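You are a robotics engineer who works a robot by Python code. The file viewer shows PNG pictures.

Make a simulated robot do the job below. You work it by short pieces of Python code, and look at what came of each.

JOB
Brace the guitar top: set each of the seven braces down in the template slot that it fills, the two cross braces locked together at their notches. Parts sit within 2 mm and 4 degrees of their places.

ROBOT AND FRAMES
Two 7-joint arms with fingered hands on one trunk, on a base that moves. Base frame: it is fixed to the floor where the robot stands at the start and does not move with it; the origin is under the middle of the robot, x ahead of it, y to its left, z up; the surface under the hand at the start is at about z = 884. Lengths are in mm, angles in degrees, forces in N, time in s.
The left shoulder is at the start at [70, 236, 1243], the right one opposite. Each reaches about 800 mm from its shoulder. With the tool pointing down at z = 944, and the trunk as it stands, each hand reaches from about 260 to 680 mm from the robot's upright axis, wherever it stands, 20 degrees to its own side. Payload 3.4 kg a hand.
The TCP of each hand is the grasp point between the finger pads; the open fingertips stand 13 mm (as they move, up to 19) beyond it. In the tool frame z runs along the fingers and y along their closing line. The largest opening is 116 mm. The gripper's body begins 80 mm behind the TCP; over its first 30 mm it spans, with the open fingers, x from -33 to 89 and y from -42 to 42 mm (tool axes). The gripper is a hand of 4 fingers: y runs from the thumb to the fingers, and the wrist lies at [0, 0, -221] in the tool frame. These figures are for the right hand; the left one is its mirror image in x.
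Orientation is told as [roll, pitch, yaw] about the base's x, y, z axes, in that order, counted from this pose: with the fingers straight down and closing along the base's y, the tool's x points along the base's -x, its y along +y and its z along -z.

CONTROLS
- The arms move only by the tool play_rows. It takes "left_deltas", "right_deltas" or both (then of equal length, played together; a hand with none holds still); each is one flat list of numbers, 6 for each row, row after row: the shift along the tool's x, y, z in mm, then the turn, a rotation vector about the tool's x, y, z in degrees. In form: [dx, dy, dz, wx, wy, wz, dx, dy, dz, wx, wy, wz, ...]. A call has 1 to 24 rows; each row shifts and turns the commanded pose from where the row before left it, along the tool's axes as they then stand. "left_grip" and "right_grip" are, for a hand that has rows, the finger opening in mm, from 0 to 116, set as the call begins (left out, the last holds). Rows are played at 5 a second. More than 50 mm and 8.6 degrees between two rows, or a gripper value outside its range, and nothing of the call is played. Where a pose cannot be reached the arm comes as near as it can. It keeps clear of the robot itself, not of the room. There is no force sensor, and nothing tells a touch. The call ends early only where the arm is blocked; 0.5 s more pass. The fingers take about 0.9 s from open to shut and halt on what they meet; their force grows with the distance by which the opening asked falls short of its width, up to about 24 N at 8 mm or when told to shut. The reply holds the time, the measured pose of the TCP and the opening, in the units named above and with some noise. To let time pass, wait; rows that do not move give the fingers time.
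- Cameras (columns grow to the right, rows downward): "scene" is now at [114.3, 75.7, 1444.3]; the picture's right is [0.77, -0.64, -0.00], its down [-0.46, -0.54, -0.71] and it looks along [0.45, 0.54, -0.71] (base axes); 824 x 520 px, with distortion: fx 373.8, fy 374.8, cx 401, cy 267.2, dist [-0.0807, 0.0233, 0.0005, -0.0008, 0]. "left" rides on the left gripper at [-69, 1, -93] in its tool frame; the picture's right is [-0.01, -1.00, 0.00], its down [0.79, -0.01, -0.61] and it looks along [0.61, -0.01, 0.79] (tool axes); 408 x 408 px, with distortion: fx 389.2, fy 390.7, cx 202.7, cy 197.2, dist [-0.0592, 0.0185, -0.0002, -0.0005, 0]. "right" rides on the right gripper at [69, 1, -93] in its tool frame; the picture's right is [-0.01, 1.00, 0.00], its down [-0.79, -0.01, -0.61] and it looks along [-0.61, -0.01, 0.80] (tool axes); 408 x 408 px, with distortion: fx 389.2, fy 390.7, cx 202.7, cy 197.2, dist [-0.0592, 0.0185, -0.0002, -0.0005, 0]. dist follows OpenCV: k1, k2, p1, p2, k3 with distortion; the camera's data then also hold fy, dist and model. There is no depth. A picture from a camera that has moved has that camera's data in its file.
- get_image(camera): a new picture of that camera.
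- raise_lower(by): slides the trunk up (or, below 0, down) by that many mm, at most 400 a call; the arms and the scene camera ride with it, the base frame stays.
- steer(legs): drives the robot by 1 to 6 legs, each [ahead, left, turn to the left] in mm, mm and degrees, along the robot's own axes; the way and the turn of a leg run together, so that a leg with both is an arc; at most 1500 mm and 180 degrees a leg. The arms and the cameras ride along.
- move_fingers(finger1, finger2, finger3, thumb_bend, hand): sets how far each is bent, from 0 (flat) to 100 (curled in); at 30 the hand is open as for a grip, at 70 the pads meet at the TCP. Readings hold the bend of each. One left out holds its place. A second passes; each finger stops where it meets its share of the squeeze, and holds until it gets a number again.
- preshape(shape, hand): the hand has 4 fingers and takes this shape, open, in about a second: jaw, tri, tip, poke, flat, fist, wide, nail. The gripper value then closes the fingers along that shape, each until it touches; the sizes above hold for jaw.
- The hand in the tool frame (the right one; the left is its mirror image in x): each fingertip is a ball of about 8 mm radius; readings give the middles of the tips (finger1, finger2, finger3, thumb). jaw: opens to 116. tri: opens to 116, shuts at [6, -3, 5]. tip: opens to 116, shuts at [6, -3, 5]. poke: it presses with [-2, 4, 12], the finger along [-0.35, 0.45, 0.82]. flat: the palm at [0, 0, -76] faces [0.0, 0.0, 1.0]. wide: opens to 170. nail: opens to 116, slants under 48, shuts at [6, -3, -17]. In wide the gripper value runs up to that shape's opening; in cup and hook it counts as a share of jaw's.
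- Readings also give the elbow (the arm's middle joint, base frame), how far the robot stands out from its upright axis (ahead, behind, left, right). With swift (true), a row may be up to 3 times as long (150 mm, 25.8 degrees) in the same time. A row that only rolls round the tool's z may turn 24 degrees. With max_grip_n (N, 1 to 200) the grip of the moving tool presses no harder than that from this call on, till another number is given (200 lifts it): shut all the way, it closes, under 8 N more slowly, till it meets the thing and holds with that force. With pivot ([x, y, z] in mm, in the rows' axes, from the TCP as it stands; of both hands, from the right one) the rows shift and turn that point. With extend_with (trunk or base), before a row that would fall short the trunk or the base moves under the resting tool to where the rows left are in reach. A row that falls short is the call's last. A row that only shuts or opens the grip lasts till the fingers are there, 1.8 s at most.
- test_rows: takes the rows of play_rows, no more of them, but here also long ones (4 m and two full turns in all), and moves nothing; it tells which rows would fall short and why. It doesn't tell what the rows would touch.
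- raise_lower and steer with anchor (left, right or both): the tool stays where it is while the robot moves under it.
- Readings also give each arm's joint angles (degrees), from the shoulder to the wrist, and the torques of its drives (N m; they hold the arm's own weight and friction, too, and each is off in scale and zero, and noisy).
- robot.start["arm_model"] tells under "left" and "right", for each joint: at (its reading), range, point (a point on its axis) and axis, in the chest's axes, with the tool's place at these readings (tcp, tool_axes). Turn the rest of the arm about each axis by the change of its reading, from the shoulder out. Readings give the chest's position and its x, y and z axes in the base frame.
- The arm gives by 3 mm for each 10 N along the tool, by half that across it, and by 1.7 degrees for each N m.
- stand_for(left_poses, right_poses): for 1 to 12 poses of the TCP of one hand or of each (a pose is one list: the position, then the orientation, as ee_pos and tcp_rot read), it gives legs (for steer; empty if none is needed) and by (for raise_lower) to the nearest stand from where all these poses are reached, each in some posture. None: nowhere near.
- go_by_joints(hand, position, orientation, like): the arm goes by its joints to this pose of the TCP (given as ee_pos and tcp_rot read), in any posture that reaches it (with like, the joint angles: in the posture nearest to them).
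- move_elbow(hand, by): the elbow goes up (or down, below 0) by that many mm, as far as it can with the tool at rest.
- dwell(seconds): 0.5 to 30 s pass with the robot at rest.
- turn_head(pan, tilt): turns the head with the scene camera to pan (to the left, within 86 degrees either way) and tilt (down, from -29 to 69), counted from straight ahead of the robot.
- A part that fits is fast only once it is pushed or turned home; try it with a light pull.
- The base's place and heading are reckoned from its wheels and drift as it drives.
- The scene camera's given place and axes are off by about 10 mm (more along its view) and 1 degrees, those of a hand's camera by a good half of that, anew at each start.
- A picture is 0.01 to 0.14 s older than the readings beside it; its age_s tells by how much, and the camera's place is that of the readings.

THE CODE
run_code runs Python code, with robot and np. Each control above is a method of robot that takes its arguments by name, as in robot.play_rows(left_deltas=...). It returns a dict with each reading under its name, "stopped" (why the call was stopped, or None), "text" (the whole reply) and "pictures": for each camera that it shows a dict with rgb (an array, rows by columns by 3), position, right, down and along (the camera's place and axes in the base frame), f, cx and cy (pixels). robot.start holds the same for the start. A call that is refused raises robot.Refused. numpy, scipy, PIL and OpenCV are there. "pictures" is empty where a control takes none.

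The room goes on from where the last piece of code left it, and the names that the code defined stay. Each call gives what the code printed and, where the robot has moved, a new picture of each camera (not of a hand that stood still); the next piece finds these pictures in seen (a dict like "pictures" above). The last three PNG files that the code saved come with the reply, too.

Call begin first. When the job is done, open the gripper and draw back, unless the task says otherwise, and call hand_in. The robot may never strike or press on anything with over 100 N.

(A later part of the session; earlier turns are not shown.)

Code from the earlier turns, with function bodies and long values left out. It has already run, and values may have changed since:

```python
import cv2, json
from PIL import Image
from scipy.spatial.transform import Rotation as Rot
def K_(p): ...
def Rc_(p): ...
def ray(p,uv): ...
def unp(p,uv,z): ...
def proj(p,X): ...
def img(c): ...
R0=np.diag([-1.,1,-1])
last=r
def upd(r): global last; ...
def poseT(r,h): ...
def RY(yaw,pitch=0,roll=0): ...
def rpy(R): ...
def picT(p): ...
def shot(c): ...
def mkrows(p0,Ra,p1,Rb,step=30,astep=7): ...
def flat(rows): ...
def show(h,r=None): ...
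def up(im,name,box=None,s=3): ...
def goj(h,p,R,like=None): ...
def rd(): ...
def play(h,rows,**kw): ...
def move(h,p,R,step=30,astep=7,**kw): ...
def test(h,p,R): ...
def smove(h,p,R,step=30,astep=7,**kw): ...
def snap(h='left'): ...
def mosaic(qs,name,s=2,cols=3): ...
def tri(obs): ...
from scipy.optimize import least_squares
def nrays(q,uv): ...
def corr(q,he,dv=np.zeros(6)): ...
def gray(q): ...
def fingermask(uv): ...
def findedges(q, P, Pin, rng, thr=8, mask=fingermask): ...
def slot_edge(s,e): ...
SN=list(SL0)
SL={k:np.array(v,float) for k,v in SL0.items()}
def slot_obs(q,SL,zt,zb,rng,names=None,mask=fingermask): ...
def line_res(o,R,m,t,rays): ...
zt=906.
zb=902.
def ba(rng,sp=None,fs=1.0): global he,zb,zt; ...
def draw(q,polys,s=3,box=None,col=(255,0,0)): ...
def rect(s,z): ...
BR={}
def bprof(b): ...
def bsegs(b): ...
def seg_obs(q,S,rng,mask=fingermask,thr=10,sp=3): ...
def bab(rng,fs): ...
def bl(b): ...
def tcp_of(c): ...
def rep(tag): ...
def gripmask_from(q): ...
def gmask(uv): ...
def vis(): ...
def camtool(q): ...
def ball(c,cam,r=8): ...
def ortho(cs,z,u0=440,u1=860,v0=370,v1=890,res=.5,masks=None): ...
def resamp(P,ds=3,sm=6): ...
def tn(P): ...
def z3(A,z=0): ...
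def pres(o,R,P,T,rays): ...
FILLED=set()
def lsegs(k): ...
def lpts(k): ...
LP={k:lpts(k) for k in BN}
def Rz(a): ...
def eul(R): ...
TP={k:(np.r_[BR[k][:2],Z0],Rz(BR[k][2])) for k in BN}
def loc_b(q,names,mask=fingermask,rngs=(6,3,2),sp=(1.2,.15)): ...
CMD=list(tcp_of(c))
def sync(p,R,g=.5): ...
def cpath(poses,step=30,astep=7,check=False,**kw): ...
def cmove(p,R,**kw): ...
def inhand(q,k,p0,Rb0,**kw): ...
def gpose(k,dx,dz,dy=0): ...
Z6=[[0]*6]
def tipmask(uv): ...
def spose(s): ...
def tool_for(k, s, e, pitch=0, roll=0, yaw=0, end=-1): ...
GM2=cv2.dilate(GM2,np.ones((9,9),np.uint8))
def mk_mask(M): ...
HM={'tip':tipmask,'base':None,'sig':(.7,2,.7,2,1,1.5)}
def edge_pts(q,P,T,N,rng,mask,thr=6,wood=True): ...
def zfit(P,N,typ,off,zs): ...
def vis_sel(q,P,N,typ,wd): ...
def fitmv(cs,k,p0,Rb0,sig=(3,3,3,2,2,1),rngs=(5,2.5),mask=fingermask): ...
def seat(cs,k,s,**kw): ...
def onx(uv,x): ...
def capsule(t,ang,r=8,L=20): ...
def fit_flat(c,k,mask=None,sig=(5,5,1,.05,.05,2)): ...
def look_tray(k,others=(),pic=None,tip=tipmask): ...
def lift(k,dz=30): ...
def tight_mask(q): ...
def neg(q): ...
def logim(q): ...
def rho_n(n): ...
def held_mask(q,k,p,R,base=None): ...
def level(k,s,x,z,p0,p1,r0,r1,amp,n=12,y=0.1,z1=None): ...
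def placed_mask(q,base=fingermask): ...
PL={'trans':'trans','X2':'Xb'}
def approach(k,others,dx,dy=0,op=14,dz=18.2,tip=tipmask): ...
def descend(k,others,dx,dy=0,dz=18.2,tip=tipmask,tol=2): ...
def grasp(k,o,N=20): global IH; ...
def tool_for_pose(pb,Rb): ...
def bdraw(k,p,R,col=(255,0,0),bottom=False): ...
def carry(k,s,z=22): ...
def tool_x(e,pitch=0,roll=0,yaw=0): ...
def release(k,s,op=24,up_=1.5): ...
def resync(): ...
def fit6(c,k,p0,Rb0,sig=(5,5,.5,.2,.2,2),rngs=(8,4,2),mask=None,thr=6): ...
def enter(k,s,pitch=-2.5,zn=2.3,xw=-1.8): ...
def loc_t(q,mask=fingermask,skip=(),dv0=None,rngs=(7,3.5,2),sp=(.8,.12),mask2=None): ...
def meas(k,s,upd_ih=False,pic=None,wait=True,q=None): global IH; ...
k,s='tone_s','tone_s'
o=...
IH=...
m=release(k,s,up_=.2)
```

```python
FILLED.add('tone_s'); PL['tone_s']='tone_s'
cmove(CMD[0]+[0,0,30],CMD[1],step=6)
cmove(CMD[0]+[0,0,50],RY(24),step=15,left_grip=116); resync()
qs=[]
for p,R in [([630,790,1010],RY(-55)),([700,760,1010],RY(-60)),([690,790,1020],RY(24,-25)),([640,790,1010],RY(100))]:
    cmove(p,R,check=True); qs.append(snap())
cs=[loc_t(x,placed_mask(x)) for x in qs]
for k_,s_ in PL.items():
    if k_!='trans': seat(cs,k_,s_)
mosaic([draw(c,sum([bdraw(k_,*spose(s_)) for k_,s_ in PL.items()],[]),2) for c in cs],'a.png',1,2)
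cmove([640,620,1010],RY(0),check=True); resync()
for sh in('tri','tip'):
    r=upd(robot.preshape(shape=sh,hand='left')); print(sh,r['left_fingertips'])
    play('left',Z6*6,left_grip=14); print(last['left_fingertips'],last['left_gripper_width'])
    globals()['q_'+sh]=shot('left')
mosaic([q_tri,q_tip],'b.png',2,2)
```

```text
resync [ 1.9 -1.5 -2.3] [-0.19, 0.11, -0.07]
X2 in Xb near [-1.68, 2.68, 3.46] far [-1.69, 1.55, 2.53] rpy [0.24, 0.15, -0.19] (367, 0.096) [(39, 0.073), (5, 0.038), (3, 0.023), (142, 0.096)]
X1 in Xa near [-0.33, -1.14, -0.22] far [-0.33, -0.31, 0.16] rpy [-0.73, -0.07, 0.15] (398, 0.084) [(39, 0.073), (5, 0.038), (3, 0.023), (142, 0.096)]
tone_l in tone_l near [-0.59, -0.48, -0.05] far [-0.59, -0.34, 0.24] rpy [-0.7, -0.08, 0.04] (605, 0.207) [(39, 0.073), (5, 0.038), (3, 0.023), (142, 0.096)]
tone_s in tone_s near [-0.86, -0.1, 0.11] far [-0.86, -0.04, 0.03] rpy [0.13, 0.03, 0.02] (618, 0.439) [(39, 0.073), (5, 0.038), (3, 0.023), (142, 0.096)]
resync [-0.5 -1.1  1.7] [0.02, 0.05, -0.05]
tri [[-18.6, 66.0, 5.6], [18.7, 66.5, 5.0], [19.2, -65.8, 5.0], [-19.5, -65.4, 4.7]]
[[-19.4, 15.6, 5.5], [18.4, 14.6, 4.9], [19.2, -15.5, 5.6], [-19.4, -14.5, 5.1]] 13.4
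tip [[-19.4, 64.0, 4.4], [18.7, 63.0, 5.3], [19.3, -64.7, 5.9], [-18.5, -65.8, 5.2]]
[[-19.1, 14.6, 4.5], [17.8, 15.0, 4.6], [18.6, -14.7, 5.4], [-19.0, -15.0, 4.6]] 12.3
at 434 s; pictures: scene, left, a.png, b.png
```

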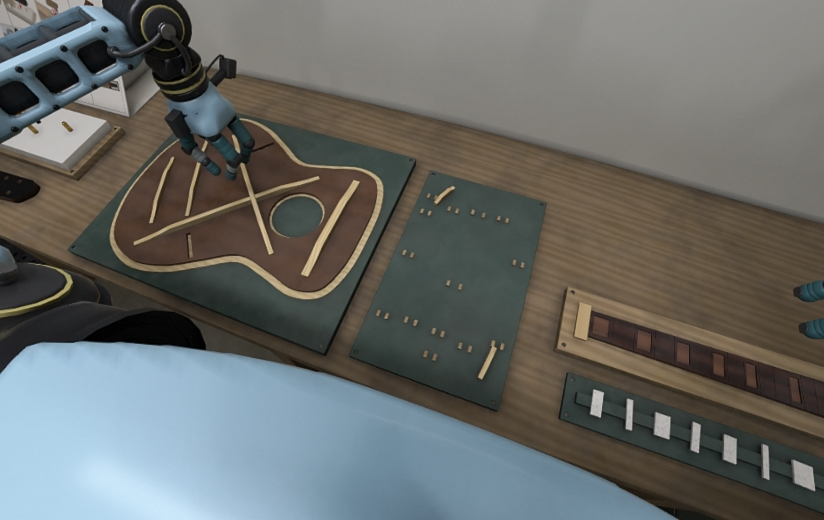

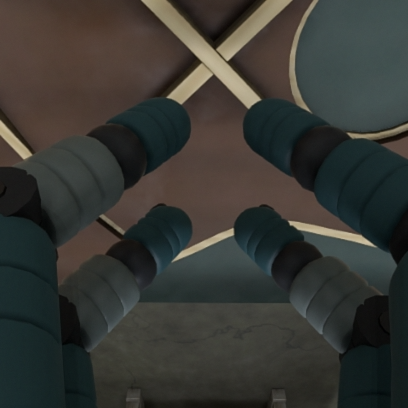

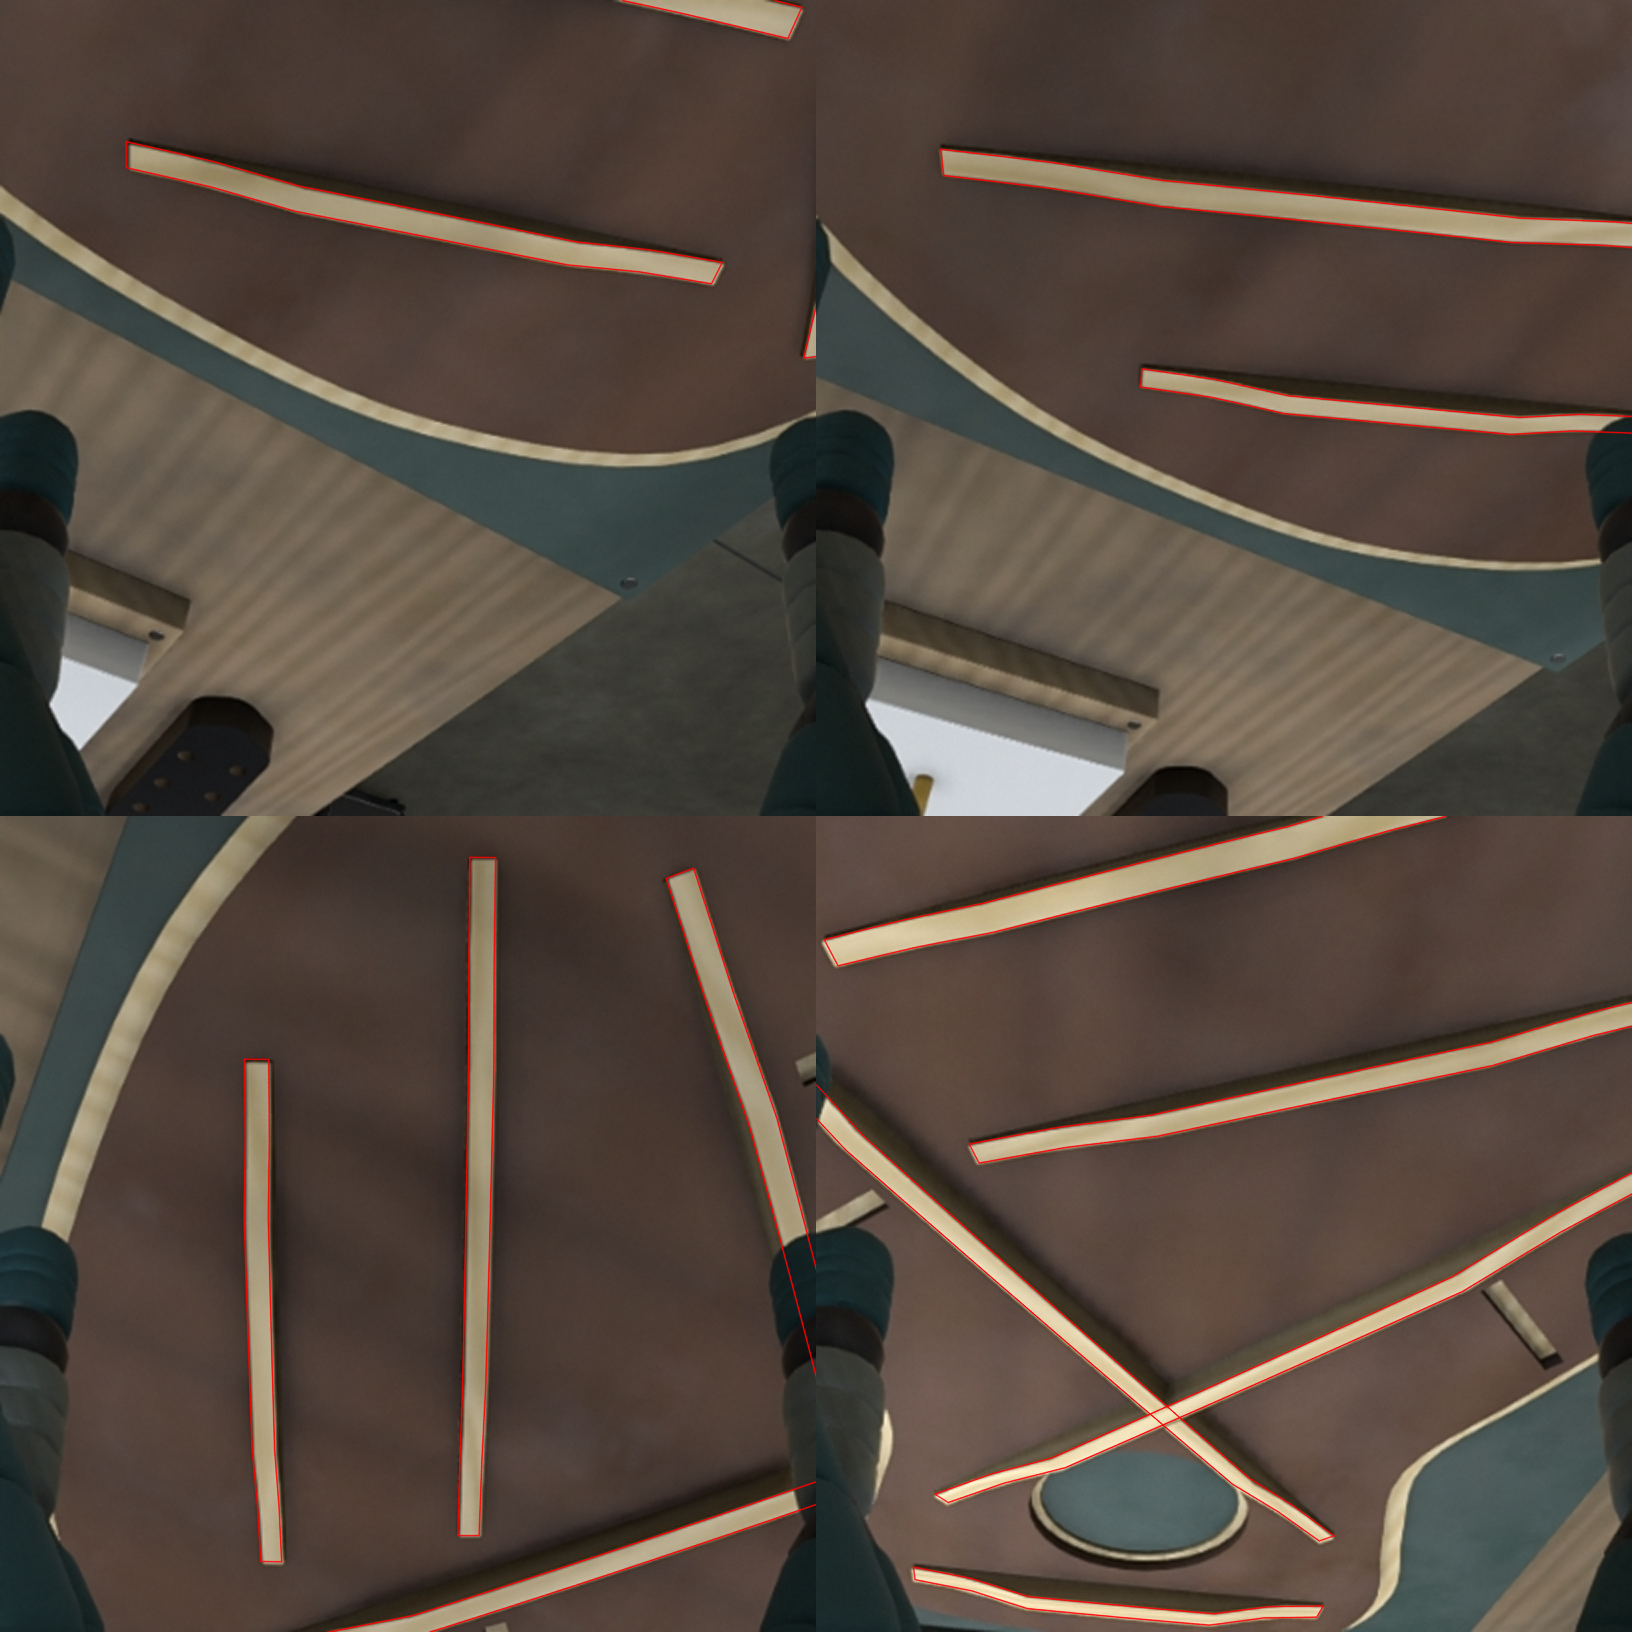

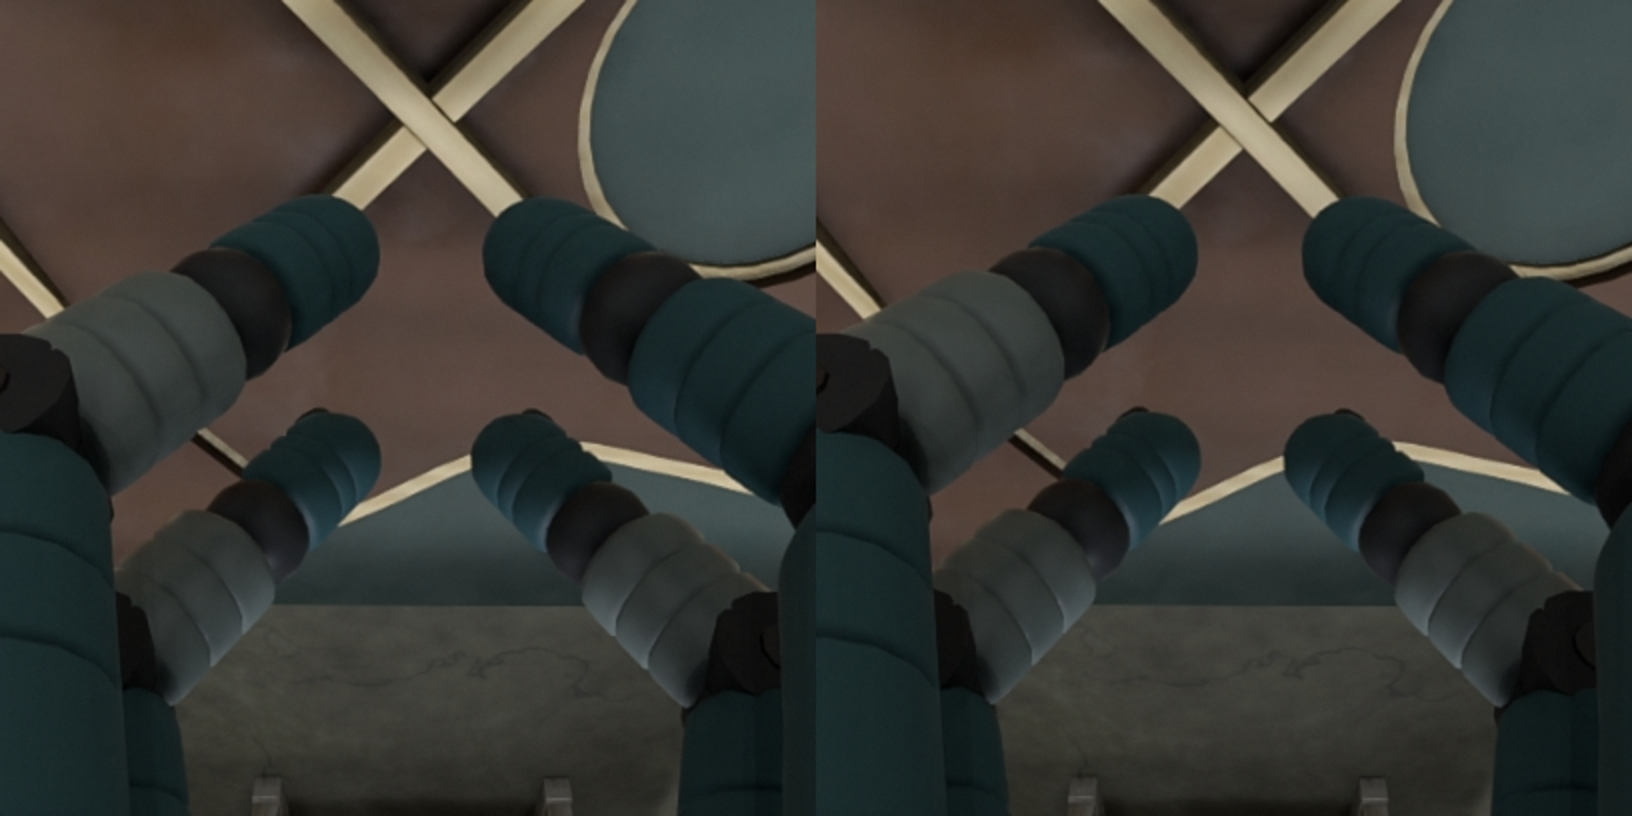

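```python
upd(robot.preshape(shape='jaw',hand='left'))
k,s='f2','f_near'
cmove([540,230,1000],RY(-9),check=True); resync()
def nomask(uv): return np.zeros(len(uv),bool)
def tipm2(uv):
    y=uv[:,1]; return ((y>97)&(y<163))|(y>214)
def fit_flat(c,k,mask=None,sig=(5,5,1,.05,.05,3)): return fit6(c,k,*TP[k],sig=sig,mask=mask,rngs=(14,6,3,2))
o=approach(k,[],-19,op=18,tip=nomask); show('left')
```

```text
resync [-0.6  0.2 -0.1] [-0.14, -0.21, 0.18]
f2 tool rel brace [-21.55, 0.74, 70.65] rpy [0.2, 0.38, -0.28] {'n': 48, 'ends': 4, 'med': 0.088, 'x': [0.34, 0.07, 0.81, 0.0, 0.0, 0.19]} None 18.4
f2 tool rel brace [-19.38, -0.78, 34.24] rpy [0.12, -0.17, -0.32] {'n': 58, 'ends': 4, 'med': 0.05, 'x': [1.09, 0.42, 0.06, -0.0, -0.0, 0.17]} None 18.4
left p [492.5 146.1 925.5] rpy [0.1, -0.1, -9.8] w 18.4 J [70.6, 8.6, -94.9, 117.1, -110.9, 92.1, 9.2]
at 445 s; pictures: scene, left, a.png
```

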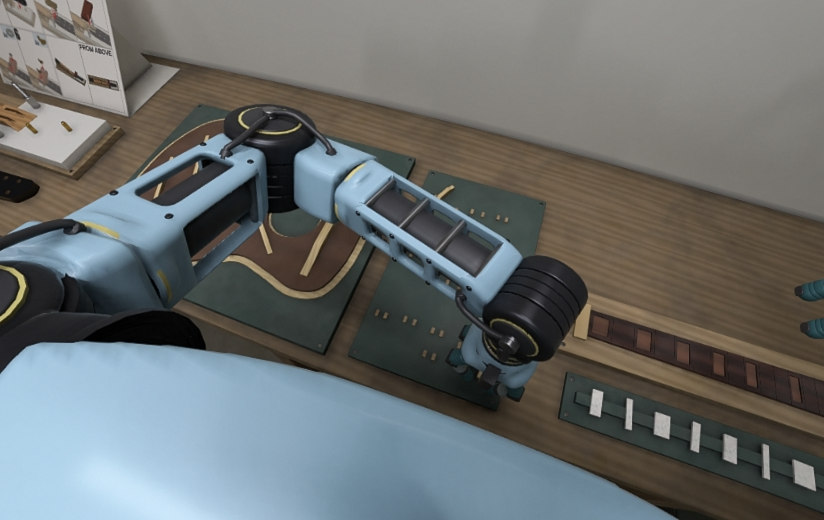

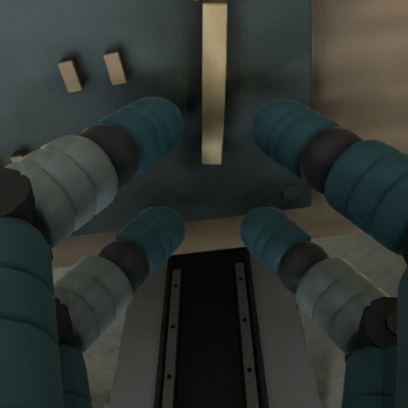

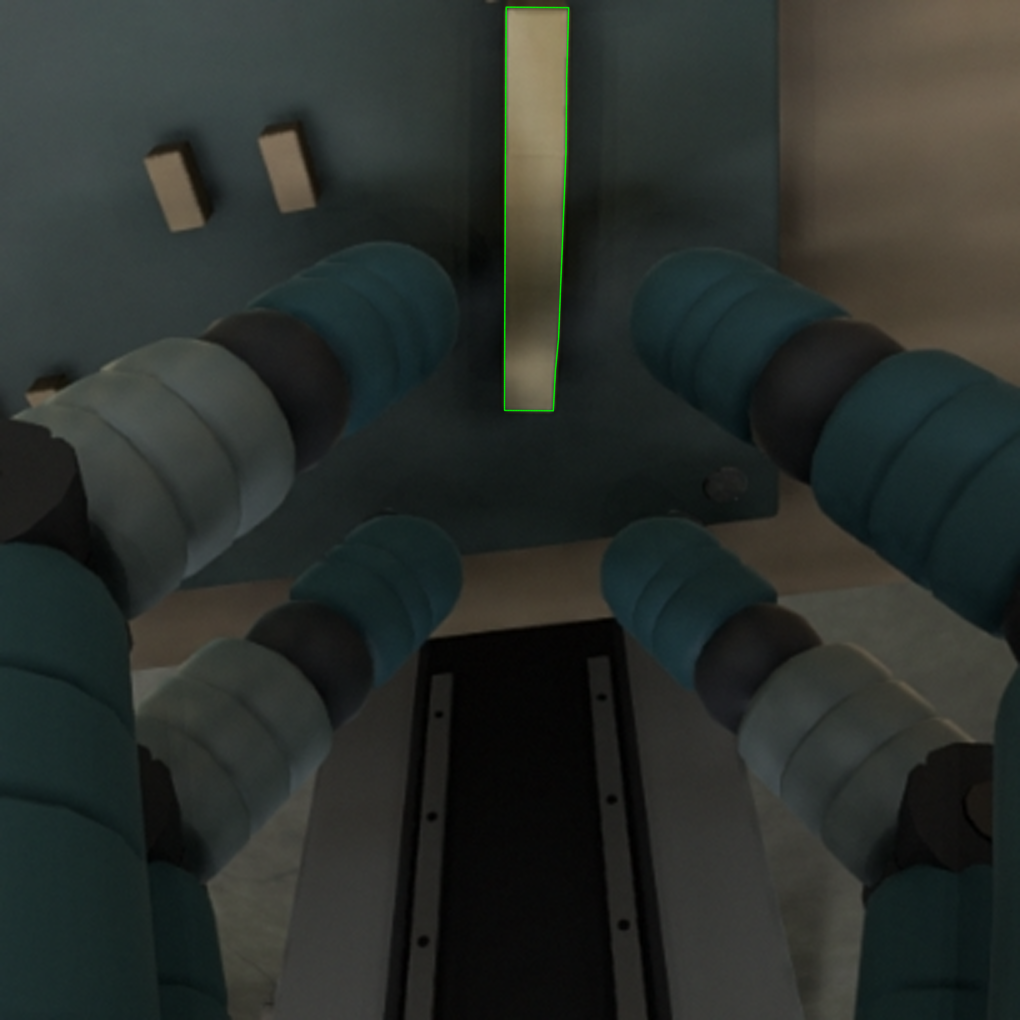

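```python
HM['tip']=tipm2
o=descend(k,[],-19.3,dz=15.5,tip=nomask)
if abs(o['rel'][2]-15.5)>.6:
    cmove(CMD[0]+[0,0,15.5-o['rel'][2]],CMD[1]); o=look_tray(k,[],tip=nomask)
def grasp_s(k,o,N=12):
    global IH
    ih0=(o['Rt'].T@(TP[k][0]-o['pt']),o['Rt'].T@TP[k][1]); print('before',ih0[0],eul(R0.T@ih0[1]))
    play('left',Z6*6,left_grip=0,max_grip_n=5)
    play('left',Z6*4,left_grip=0,max_grip_n=N); print(last['left_gripper_width'],last['left_fingertips'])
    cmove(CMD[0]+[0,0,8],CMD[1],step=2)
    rd(); q=shot('left'); p,R,inf=inhand(q,k,ih0[0]-[0,0,.7],ih0[1],sig=(1,2,1.5,2,4,3),mask=HM['tip'],rngs=(12,6,3,2)); print('lifted',p,eul(R0.T@R),inf,last['left_gripper_width'],last['left_fingertips'])
    IH=(p,R); Image.fromarray(draw(camtool(q),bdraw(k,*IH),2.5)).save('a.png')
    return q
q=grasp_s(k,o)
```

```text
f2 tool rel brace [-18.01, -0.35, 24.64] rpy [0.17, 0.01, 0.24] {'n': 62, 'ends': 8, 'med': 0.098, 'x': [0.56, -0.04, 0.17, 0.0, -0.0, 0.1]} None 18.4
f2 tool rel brace [-19.31, -1.03, 15.56] rpy [0.16, -0.06, 0.23] {'n': 59, 'ends': 8, 'med': 0.065, 'x': [1.88, 0.14, 0.36, -0.0, -0.0, 0.09]} None 18.4
before [-19.3   0.9  15.6] [-0.2  0.1 -0.2]
2.5 [[-19.2, 8.1, 4.8], [18.9, 6.1, 3.1], [18.7, -5.4, 4.7], [-18.9, -9.3, 3.3]]
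lifted [-20.3  -0.9  14.5] [-2.1  3.5  0.3] {'n': 41, 'ends': 8, 'med': 0.14, 'x': [0.98, -1.84, 0.35, -1.91, 3.45, 0.57]} 2.5 [[-19.2, 8.1, 4.8], [18.9, 6.1, 3.1], [18.7, -5.4, 4.7], [-18.9, -9.3, 3.3]]
at 453 s; pictures: scene, left, a.png
```

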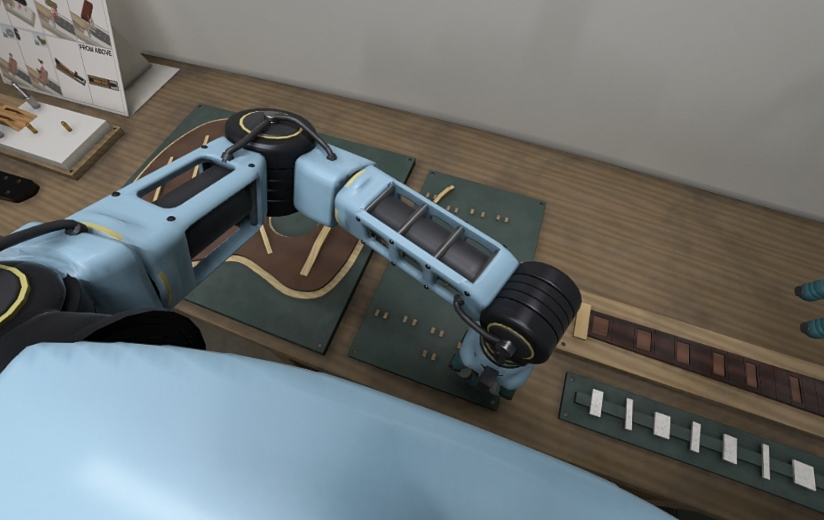

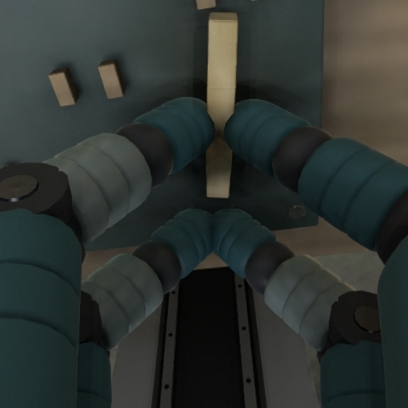

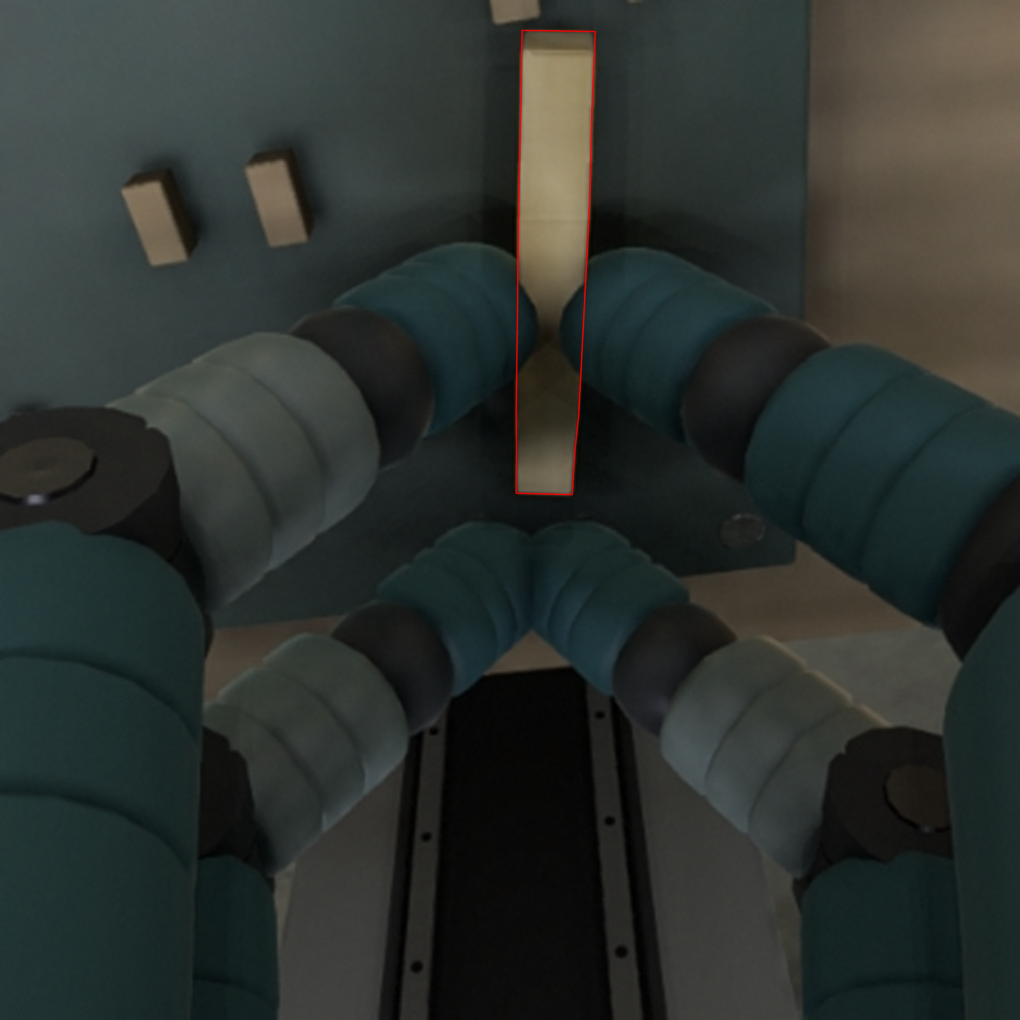

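```python
def fit6(c,k,p0,Rb0,sig=(5,5,.5,.2,.2,2),rngs=(8,4,2),mask=None,thr=6):
    P,T,N=LP[k]; x=np.zeros(6); Rc=Rc_(c); sig=np.array(sig,float); gray(c)
    farend=(np.abs(T[:,1])>.9)&(P[:,0]>0)
    def pose(x): return p0+Rb0@x[:3],Rb0@Rot.from_rotvec(np.radians(x[3:])).as_matrix()
    for rng in rngs:
        p,R=pose(x); idx,uv=edge_pts(c,P@R.T+p,T@R.T,N@R.T,rng,mask,min(thr,4))
        if rng>4: ok=~farend[idx]; idx,uv=idx[ok],uv[ok]
        if len(idx)<6: return p,R,{'n':len(idx),'bad':True}
        rays=nrays(c,uv)
        def f(x):
            p,R=pose(x); return np.r_[pres(c['position'],Rc,P[idx]@R.T+p,T[idx]@R.T,rays),x/sig*.5]
        r=least_squares(f,x,loss=rho_n(len(idx)),f_scale=.3 if rng<4 else 2.); x=r.x
    p,R=pose(x); return p,R,{'n':len(idx),'ends':int((np.abs(T[idx,1])>.9).sum()),'med':round(float(np.median(np.abs(r.fun))),3),'x':np.round(x,2).tolist()}
def dense(k):
    P,T,N=[],[],[]
    for j,(A,B,nin) in enumerate(lsegs(k)):
        Ln=np.linalg.norm(B-A); s_=np.linspace(1.2,Ln-1.2,max(6,int(Ln)))
        P+=list(A+s_[:,None]*(B-A)/Ln); T+=[(B-A)/Ln]*len(s_); N+=[nin]*len(s_)
    return np.array(P),np.array(T),np.array(N)
for k_ in('f1','f2'): LP[k_]=dense(k_)
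p,R,inf=inhand(q,k,np.array([-19.,0,14.8]),R0,sig=(1,2,1.,2,1.5,3),mask=HM['tip'],rngs=(12,6,4,2)); print(p,eul(R0.T@R),inf)
IH=(p,R); Image.fromarray(draw(camtool(q),bdraw(k,*IH,bottom=True),4,(140,0,300,230))).save('a.png')
HM['sig']=(1,2,.7,1.5,2,3); HM['bottom']=True
def meas(k,s,upd_ih=False,pic=None,wait=True,q=None):
    global IH
    if q is None:
        if wait: rd()
        q=shot('left')
    gray(q)
    p,R,inf=inhand(q,k,*IH,sig=HM['sig'],mask=HM['tip'],rngs=(10,6,4,2))
    hm=mk_mask(held_mask(q,k,p,R,HM['base']))
    c=loc_t(q,mask=placed_mask(q,hm),mask2=hm); pt,Rt=tcp_of(c)
    ps,Rs=spose(s); pb=Rs.T@(pt+Rt@p-ps); Rb=Rs.T@Rt@R; L=BR[k][3]
    near=pb+Rb@[-L/2,0,0]+[L/2,0,0]; far=pb+Rb@[L/2,0,0]-[L/2,0,0]
    f2=lambda a:np.round(a,2).tolist()
    print(f'near {f2(near)} far {f2(far)} rpy {f2(eul(Rb))} | inhand {f2(p)} {f2(eul(R0.T@R))} n{inf["n"]}/{inf.get("ends")} | tool-cmd {f2(Rs.T@(pt-CMD[0]))} {f2(eul(Rs.T@Rt@CMD[1].T@Rs))} tcpz {pt[2]-zb:.1f} {c["fit"]} dv{np.round(c["dv"],1).tolist()} w{last["left_gripper_width"]} tq{last["left_joint torques"]}')
    if upd_ih: IH=(p,R)
    if pic:
        cc=dict(c); cc['rgb']=np.clip(255*(c['rgb']/255.)**.65,0,255).astype(np.uint8)
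        im=draw(cc,bdraw(k,pt+Rt@p,Rt@R,bottom=HM.get('bottom',False))+[(rect(SL[n],zt),(0,255,255)) for n in SN if n not in FILLED]+sum([bdraw(k_,*spose(s_),(255,0,255)) for k_,s_ in PL.items()],[]),2.5)
        for u in c['uv']: cv2.circle(im,(int((u[0]+.5)*2.5),int((u[1]+.5)*2.5)),1,(0,255,0),-1)
        Image.fromarray(im).save(pic)
    return dict(q=q,c=c,pt=pt,Rt=Rt,near=near,far=far,Rb=Rb,ih=(p,R),pb=pb)
```

```text
[-19.3  -1.   14.7] [-2.2 -0.1  0.5] {'n': 71, 'ends': 12, 'med': 0.075, 'x': [0.35, -0.99, 0.06, -2.22, -0.14, 0.46]}
at 453 s; pictures: a.png
```

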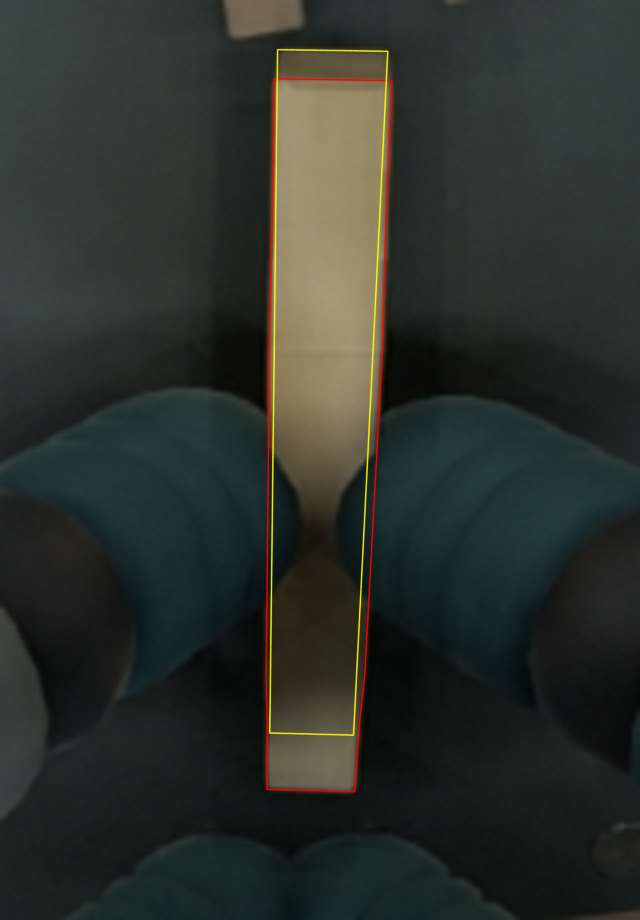

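```python
GM2[200:265,200:230]=1
cmove(CMD[0]+[0,0,25],CMD[1],step=10)
m=carry(k,s,24)
cmove(*tool_for(k,s,[-2.5,-.8,8],pitch=5,roll=-4,end=1),step=4,astep=2)
m=meas(k,s,True,'a.png'); sync(m['pt'],m['Rt'],.5); show('left')
```

```text
Traceback (most recent call last):
  File "code74", line 4, in <module>
    m=carry(k,s,24)
  File "code52", line 28, in carry
    cmove(*tool_for(k,s,[3,0,65]),step=20,astep=3,check=True)
    ~~~~~^^^^^^^^^^^^^^^^^^^^^^^^^^^^^^^^^^^^^^^^^^^^^^^^^^^^
  File "code29", line 15, in cmove
    def cmove(p,R,**kw): return cpath([(p,R)],**kw)
                                ~~~~~^^^^^^^^^^^^^^
  File "code29", line 11, in cpath
    if not t.startswith('every row is in reach'): raise Exception(t)
                                                  ^^^^^^^^^^^^^^^^^^
Exception: left hand would fall short: row 9, 10, 11, 12, 13, 14, 16 (row 9: joint 4 at its end (1 is at the shoulder); short by 18.0 mm and 2.0 degrees; another posture of the arm reaches the last pose; with extend_with the robot looks for a place from which the rows are in reach)
left fingertips at the last pose, as now bent (base frame): [[261.0, 785.0, 974.0], [242.0, 752.0, 976.0], [251.0, 746.0, 975.0], [276.0, 775.0, 975.0]]
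at 455 s; pictures: scene, left
```

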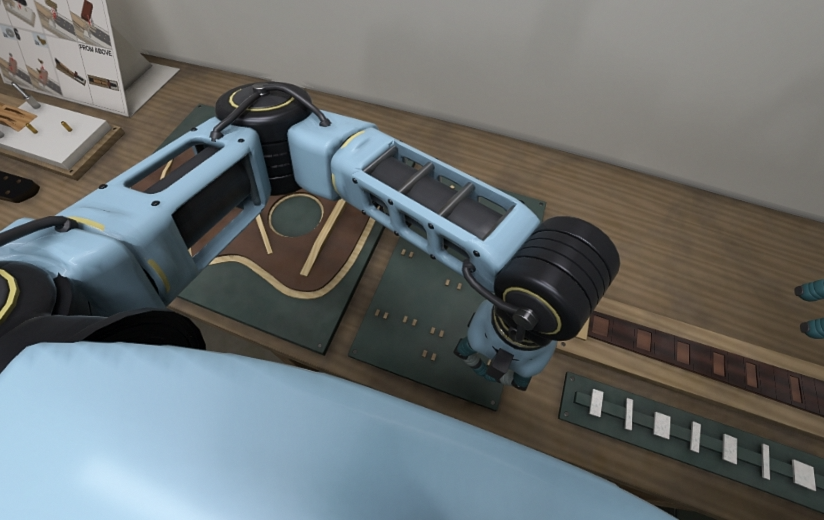

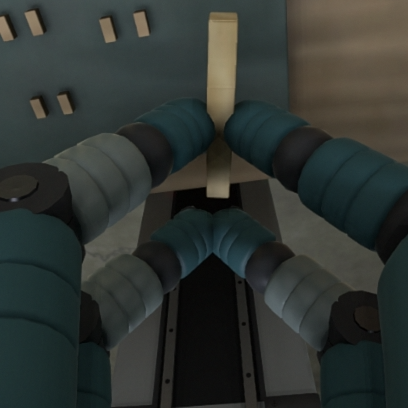

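```python
cmove([620,420,985],RY(15),step=20,astep=3,check=True)
def carry2(k,s,z=22,x=0):
    cmove(*tool_for(k,s,[x,0,65]),step=20,astep=4,check=True); resync()
    cmove(*tool_for(k,s,[x,0,z]),step=10)
    rd(); q=shot('left'); HM['base']=tight_mask(q); HM['base'][255:300,380:]=1
    m=meas(k,s,True,'a.png',q=q); sync(m['pt'],m['Rt'],.7); return m
m=carry2(k,s,24,-2)
cmove(*tool_for(k,s,[-2.5,-.8,8],pitch=5,roll=-4,end=1),step=4,astep=2)
m=meas(k,s,True,'a.png'); sync(m['pt'],m['Rt'],.5); show('left')
```

```text
resync [-1.8  0.4 -2.7] [-0.04, 0.07, 0.27]
near [-1.29, -1.18, 22.53] far [-1.29, -1.11, 23.03] rpy [0.62, -0.56, 0.08] | inhand [-19.15, -1.3, 15.1] [-1.55, -0.7, 0.35] n61/7 | tool-cmd [0.91, -0.91, -0.85] [-0.05, 0.01, 0.21] tcpz 38.0 (26, 0.092) dv[0.2, 0.4, 0.2, -0.0, 0.0, 0.0] w3.1 tq[3.06, 4.47, 5.01, -0.07, -0.02, -0.09, -0.07]
near [-0.88, -2.53, 12.48] far [-1.12, -2.56, 7.41] rpy [-4.61, 5.53, -0.02] | inhand [-19.28, -1.43, 15.07] [-1.98, -0.18, 0.43] n65/6 | tool-cmd [1.28, -1.54, -0.38] [-0.19, 0.01, -0.06] tcpz 26.8 (20, 0.163) dv[-0.5, -0.2, -0.1, 0.0, 0.0, -0.1] w3.1 tq[3.17, 4.89, 5.14, -0.03, 0.09, -0.09, -0.06]
left p [510.  663.2 928.3] rpy [-2.7, 5.7, 40.0] w 3.1 J [64.9, 111.2, -88.5, 118.8, -86.3, 68.3, -44.0]
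at 467 s; pictures: scene, left, a.png
```

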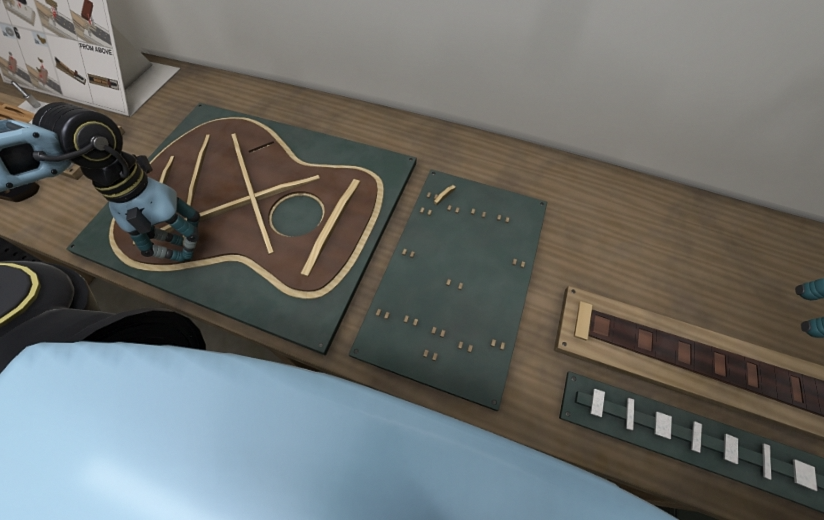

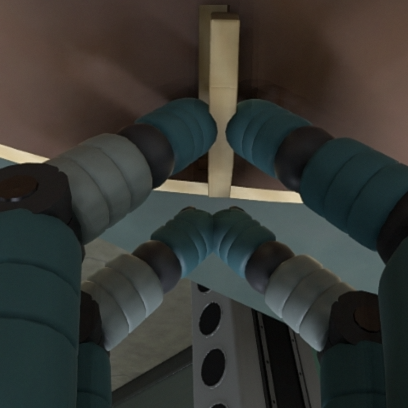

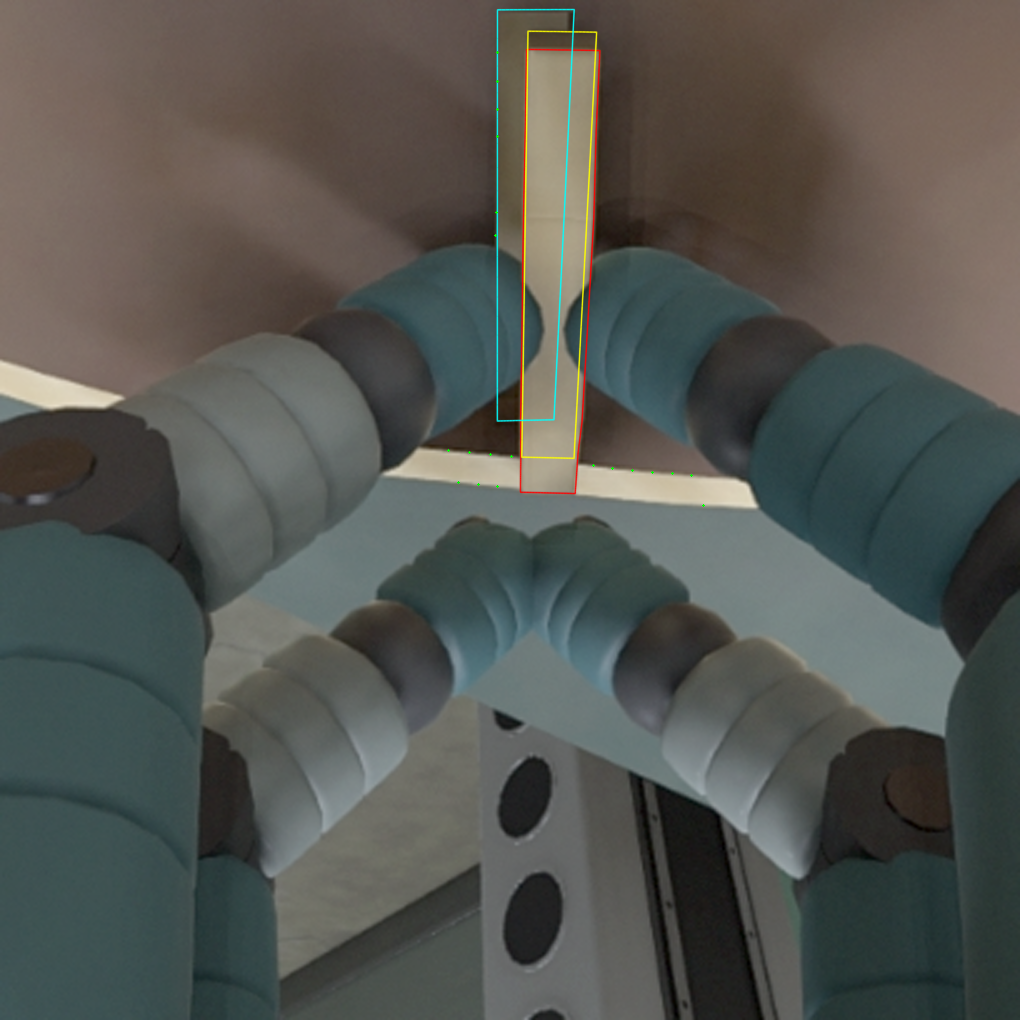

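```python
def servo(k,s,e,pitch,roll,end=1,tol=(.9,.45,.7),n=6):
    for i in range(n):
        cmove(*tool_for(k,s,e,pitch=pitch,roll=roll,end=end),step=1)
        m=meas(k,s,True,'a.png'); err=(m['far'] if end>0 else m['near'])-e
        if (np.abs(err)<tol).all(): break
        sync(m['pt'],m['Rt'],.5)
    return m
m=servo(k,s,[-2.2,-.3,7],5,-4)
cmove(*tool_for(k,s,[-2.2,-.2,4.6],pitch=5,roll=-4,end=1),step=.8)
m=meas(k,s)
cmove(*tool_for(k,s,[-2.2,.5,3],pitch=5,roll=-3,end=1),step=.5)
m=meas(k,s,pic='a.png')
```

```text
near [-1.69, -0.3, 11.9] far [-1.85, -0.15, 7.87] rpy [-4.39, 4.39, 0.17] | inhand [-19.41, -1.42, 14.72] [-2.19, -0.79, 0.53] n72/6 | tool-cmd [0.17, 0.09, 0.25] [-0.18, -0.0, 0.07] tcpz 26.2 (15, 0.103) dv[0.2, -0.2, -0.0, 0.0, 0.0, -0.0] w3.1 tq[2.57, 3.91, 5.17, 0.05, 0.07, -0.13, -0.06]
near [-2.71, 0.11, 10.48] far [-2.89, -0.06, 6.12] rpy [-4.18, 4.75, -0.18] | inhand [-19.47, -1.42, 14.53] [-2.22, -1.12, 0.57] n70/6 | tool-cmd [-0.75, 0.43, -1.15] [-0.16, 0.08, -0.21] tcpz 24.7 (16, 0.106) dv[-0.1, 0.2, -0.1, -0.0, 0.0, -0.0] w3.1 tq[3.23, 3.67, 5.12, 0.0, 0.07, -0.08, -0.06]
near [-2.69, 0.13, 10.43] far [-2.85, -0.01, 6.31] rpy [-4.24, 4.5, -0.16] | inhand [-19.46, -1.43, 14.48] [-2.28, -1.37, 0.57] n72/6 | tool-cmd [-0.74, 0.46, -1.06] [-0.18, -0.26, -0.15] tcpz 24.7 (16, 0.107) dv[-0.1, 0.1, -0.0, -0.0, 0.0, -0.0] w3.1 tq[3.18, 3.65, 5.02, 0.08, 0.07, -0.08, -0.07]
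near [-2.58, -0.48, 9.14] far [-2.8, -0.68, 4.38] rpy [-3.86, 5.2, -0.22] | inhand [-19.41, -1.4, 14.49] [-2.12, -1.16, 0.56] n68/6 | tool-cmd [-0.53, -0.34, -0.13] [-0.01, -0.01, -0.21] tcpz 23.3 (11, 0.062) dv[0.1, -0.4, -0.1, 0.0, 0.0, -0.0] w3.1 tq[3.23, 3.67, 5.16, 0.03, 0.07, -0.07, -0.06]
near [-3.78, 0.32, 7.63] far [-3.95, 0.1, 3.47] rpy [-3.45, 4.54, -0.24] | inhand [-18.61, -1.72, 14.17] [-2.54, -1.54, 0.47] n68/6 | tool-cmd [-1.03, 0.07, -0.24] [-0.18, -0.28, -0.13] tcpz 21.6 (9, 0.063) dv[0.0, 0.1, -0.1, -0.0, 0.0, -0.0] w3.2 tq[2.96, 4.36, 4.82, -0.25, 0.01, 0.17, -0.04]
at 473 s; pictures: scene, left, a.png
```

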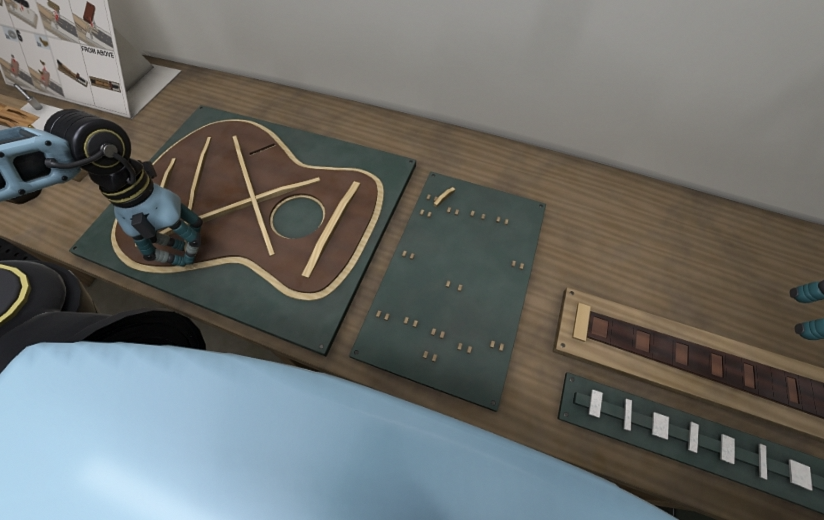

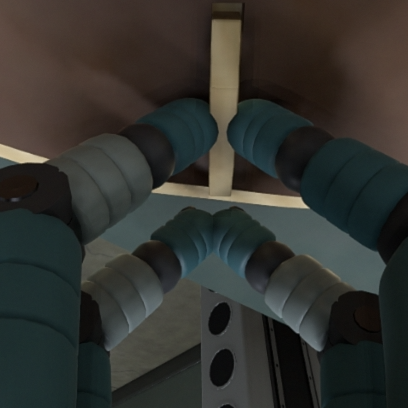

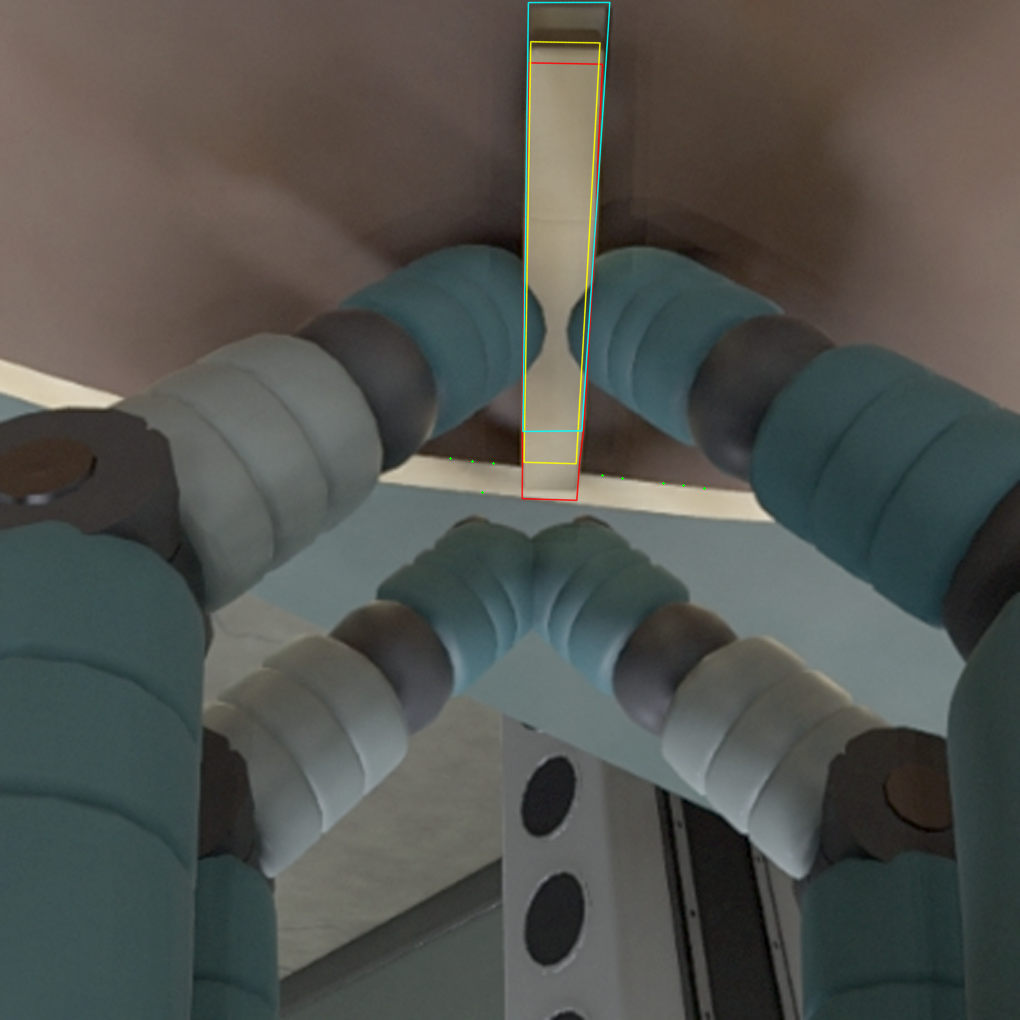

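```python
FE=[12]
def fit6(c,k,p0,Rb0,sig=(5,5,.5,.2,.2,2),rngs=(8,4,2),mask=None,thr=6):
    P,T,N=LP[k]; x=np.zeros(6); Rc=Rc_(c); sig=np.array(sig,float); gray(c)
    farend=(np.abs(T[:,1])>.9)&(P[:,0]>0)
    def pose(x): return p0+Rb0@x[:3],Rb0@Rot.from_rotvec(np.radians(x[3:])).as_matrix()
    for rng in rngs:
        p,R=pose(x); idx,uv=edge_pts(c,P@R.T+p,T@R.T,N@R.T,rng,mask,min(thr,4))
        if rng>FE[0]: ok=~farend[idx]; idx,uv=idx[ok],uv[ok]
        if len(idx)<6: return p,R,{'n':len(idx),'bad':True}
        rays=nrays(c,uv)
        def f(x):
            p,R=pose(x); return np.r_[pres(c['position'],Rc,P[idx]@R.T+p,T[idx]@R.T,rays),x/sig*.5]
        r=least_squares(f,x,loss=rho_n(len(idx)),f_scale=.3 if rng<4 else 2.); x=r.x
    p,R=pose(x); return p,R,{'n':len(idx),'ends':int((np.abs(T[idx,1])>.9).sum()),'med':round(float(np.median(np.abs(r.fun))),3),'x':np.round(x,2).tolist()}
m=meas(k,s,True,'a.png',q=m['q'])
```

```text
near [-2.94, 0.35, 8.75] far [-3.34, -0.03, 2.28] rpy [-3.72, 7.07, -0.42] | inhand [-19.33, -1.76, 14.13] [-2.79, 0.99, 0.33] n75/12 | tool-cmd [-1.03, 0.07, -0.24] [-0.18, -0.28, -0.13] tcpz 21.6 (9, 0.063) dv[0.0, 0.1, -0.1, -0.0, 0.0, -0.0] w3.2 tq[2.96, 4.36, 4.82, -0.25, 0.01, 0.17, -0.04]
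at 473 s; pictures: a.png
```

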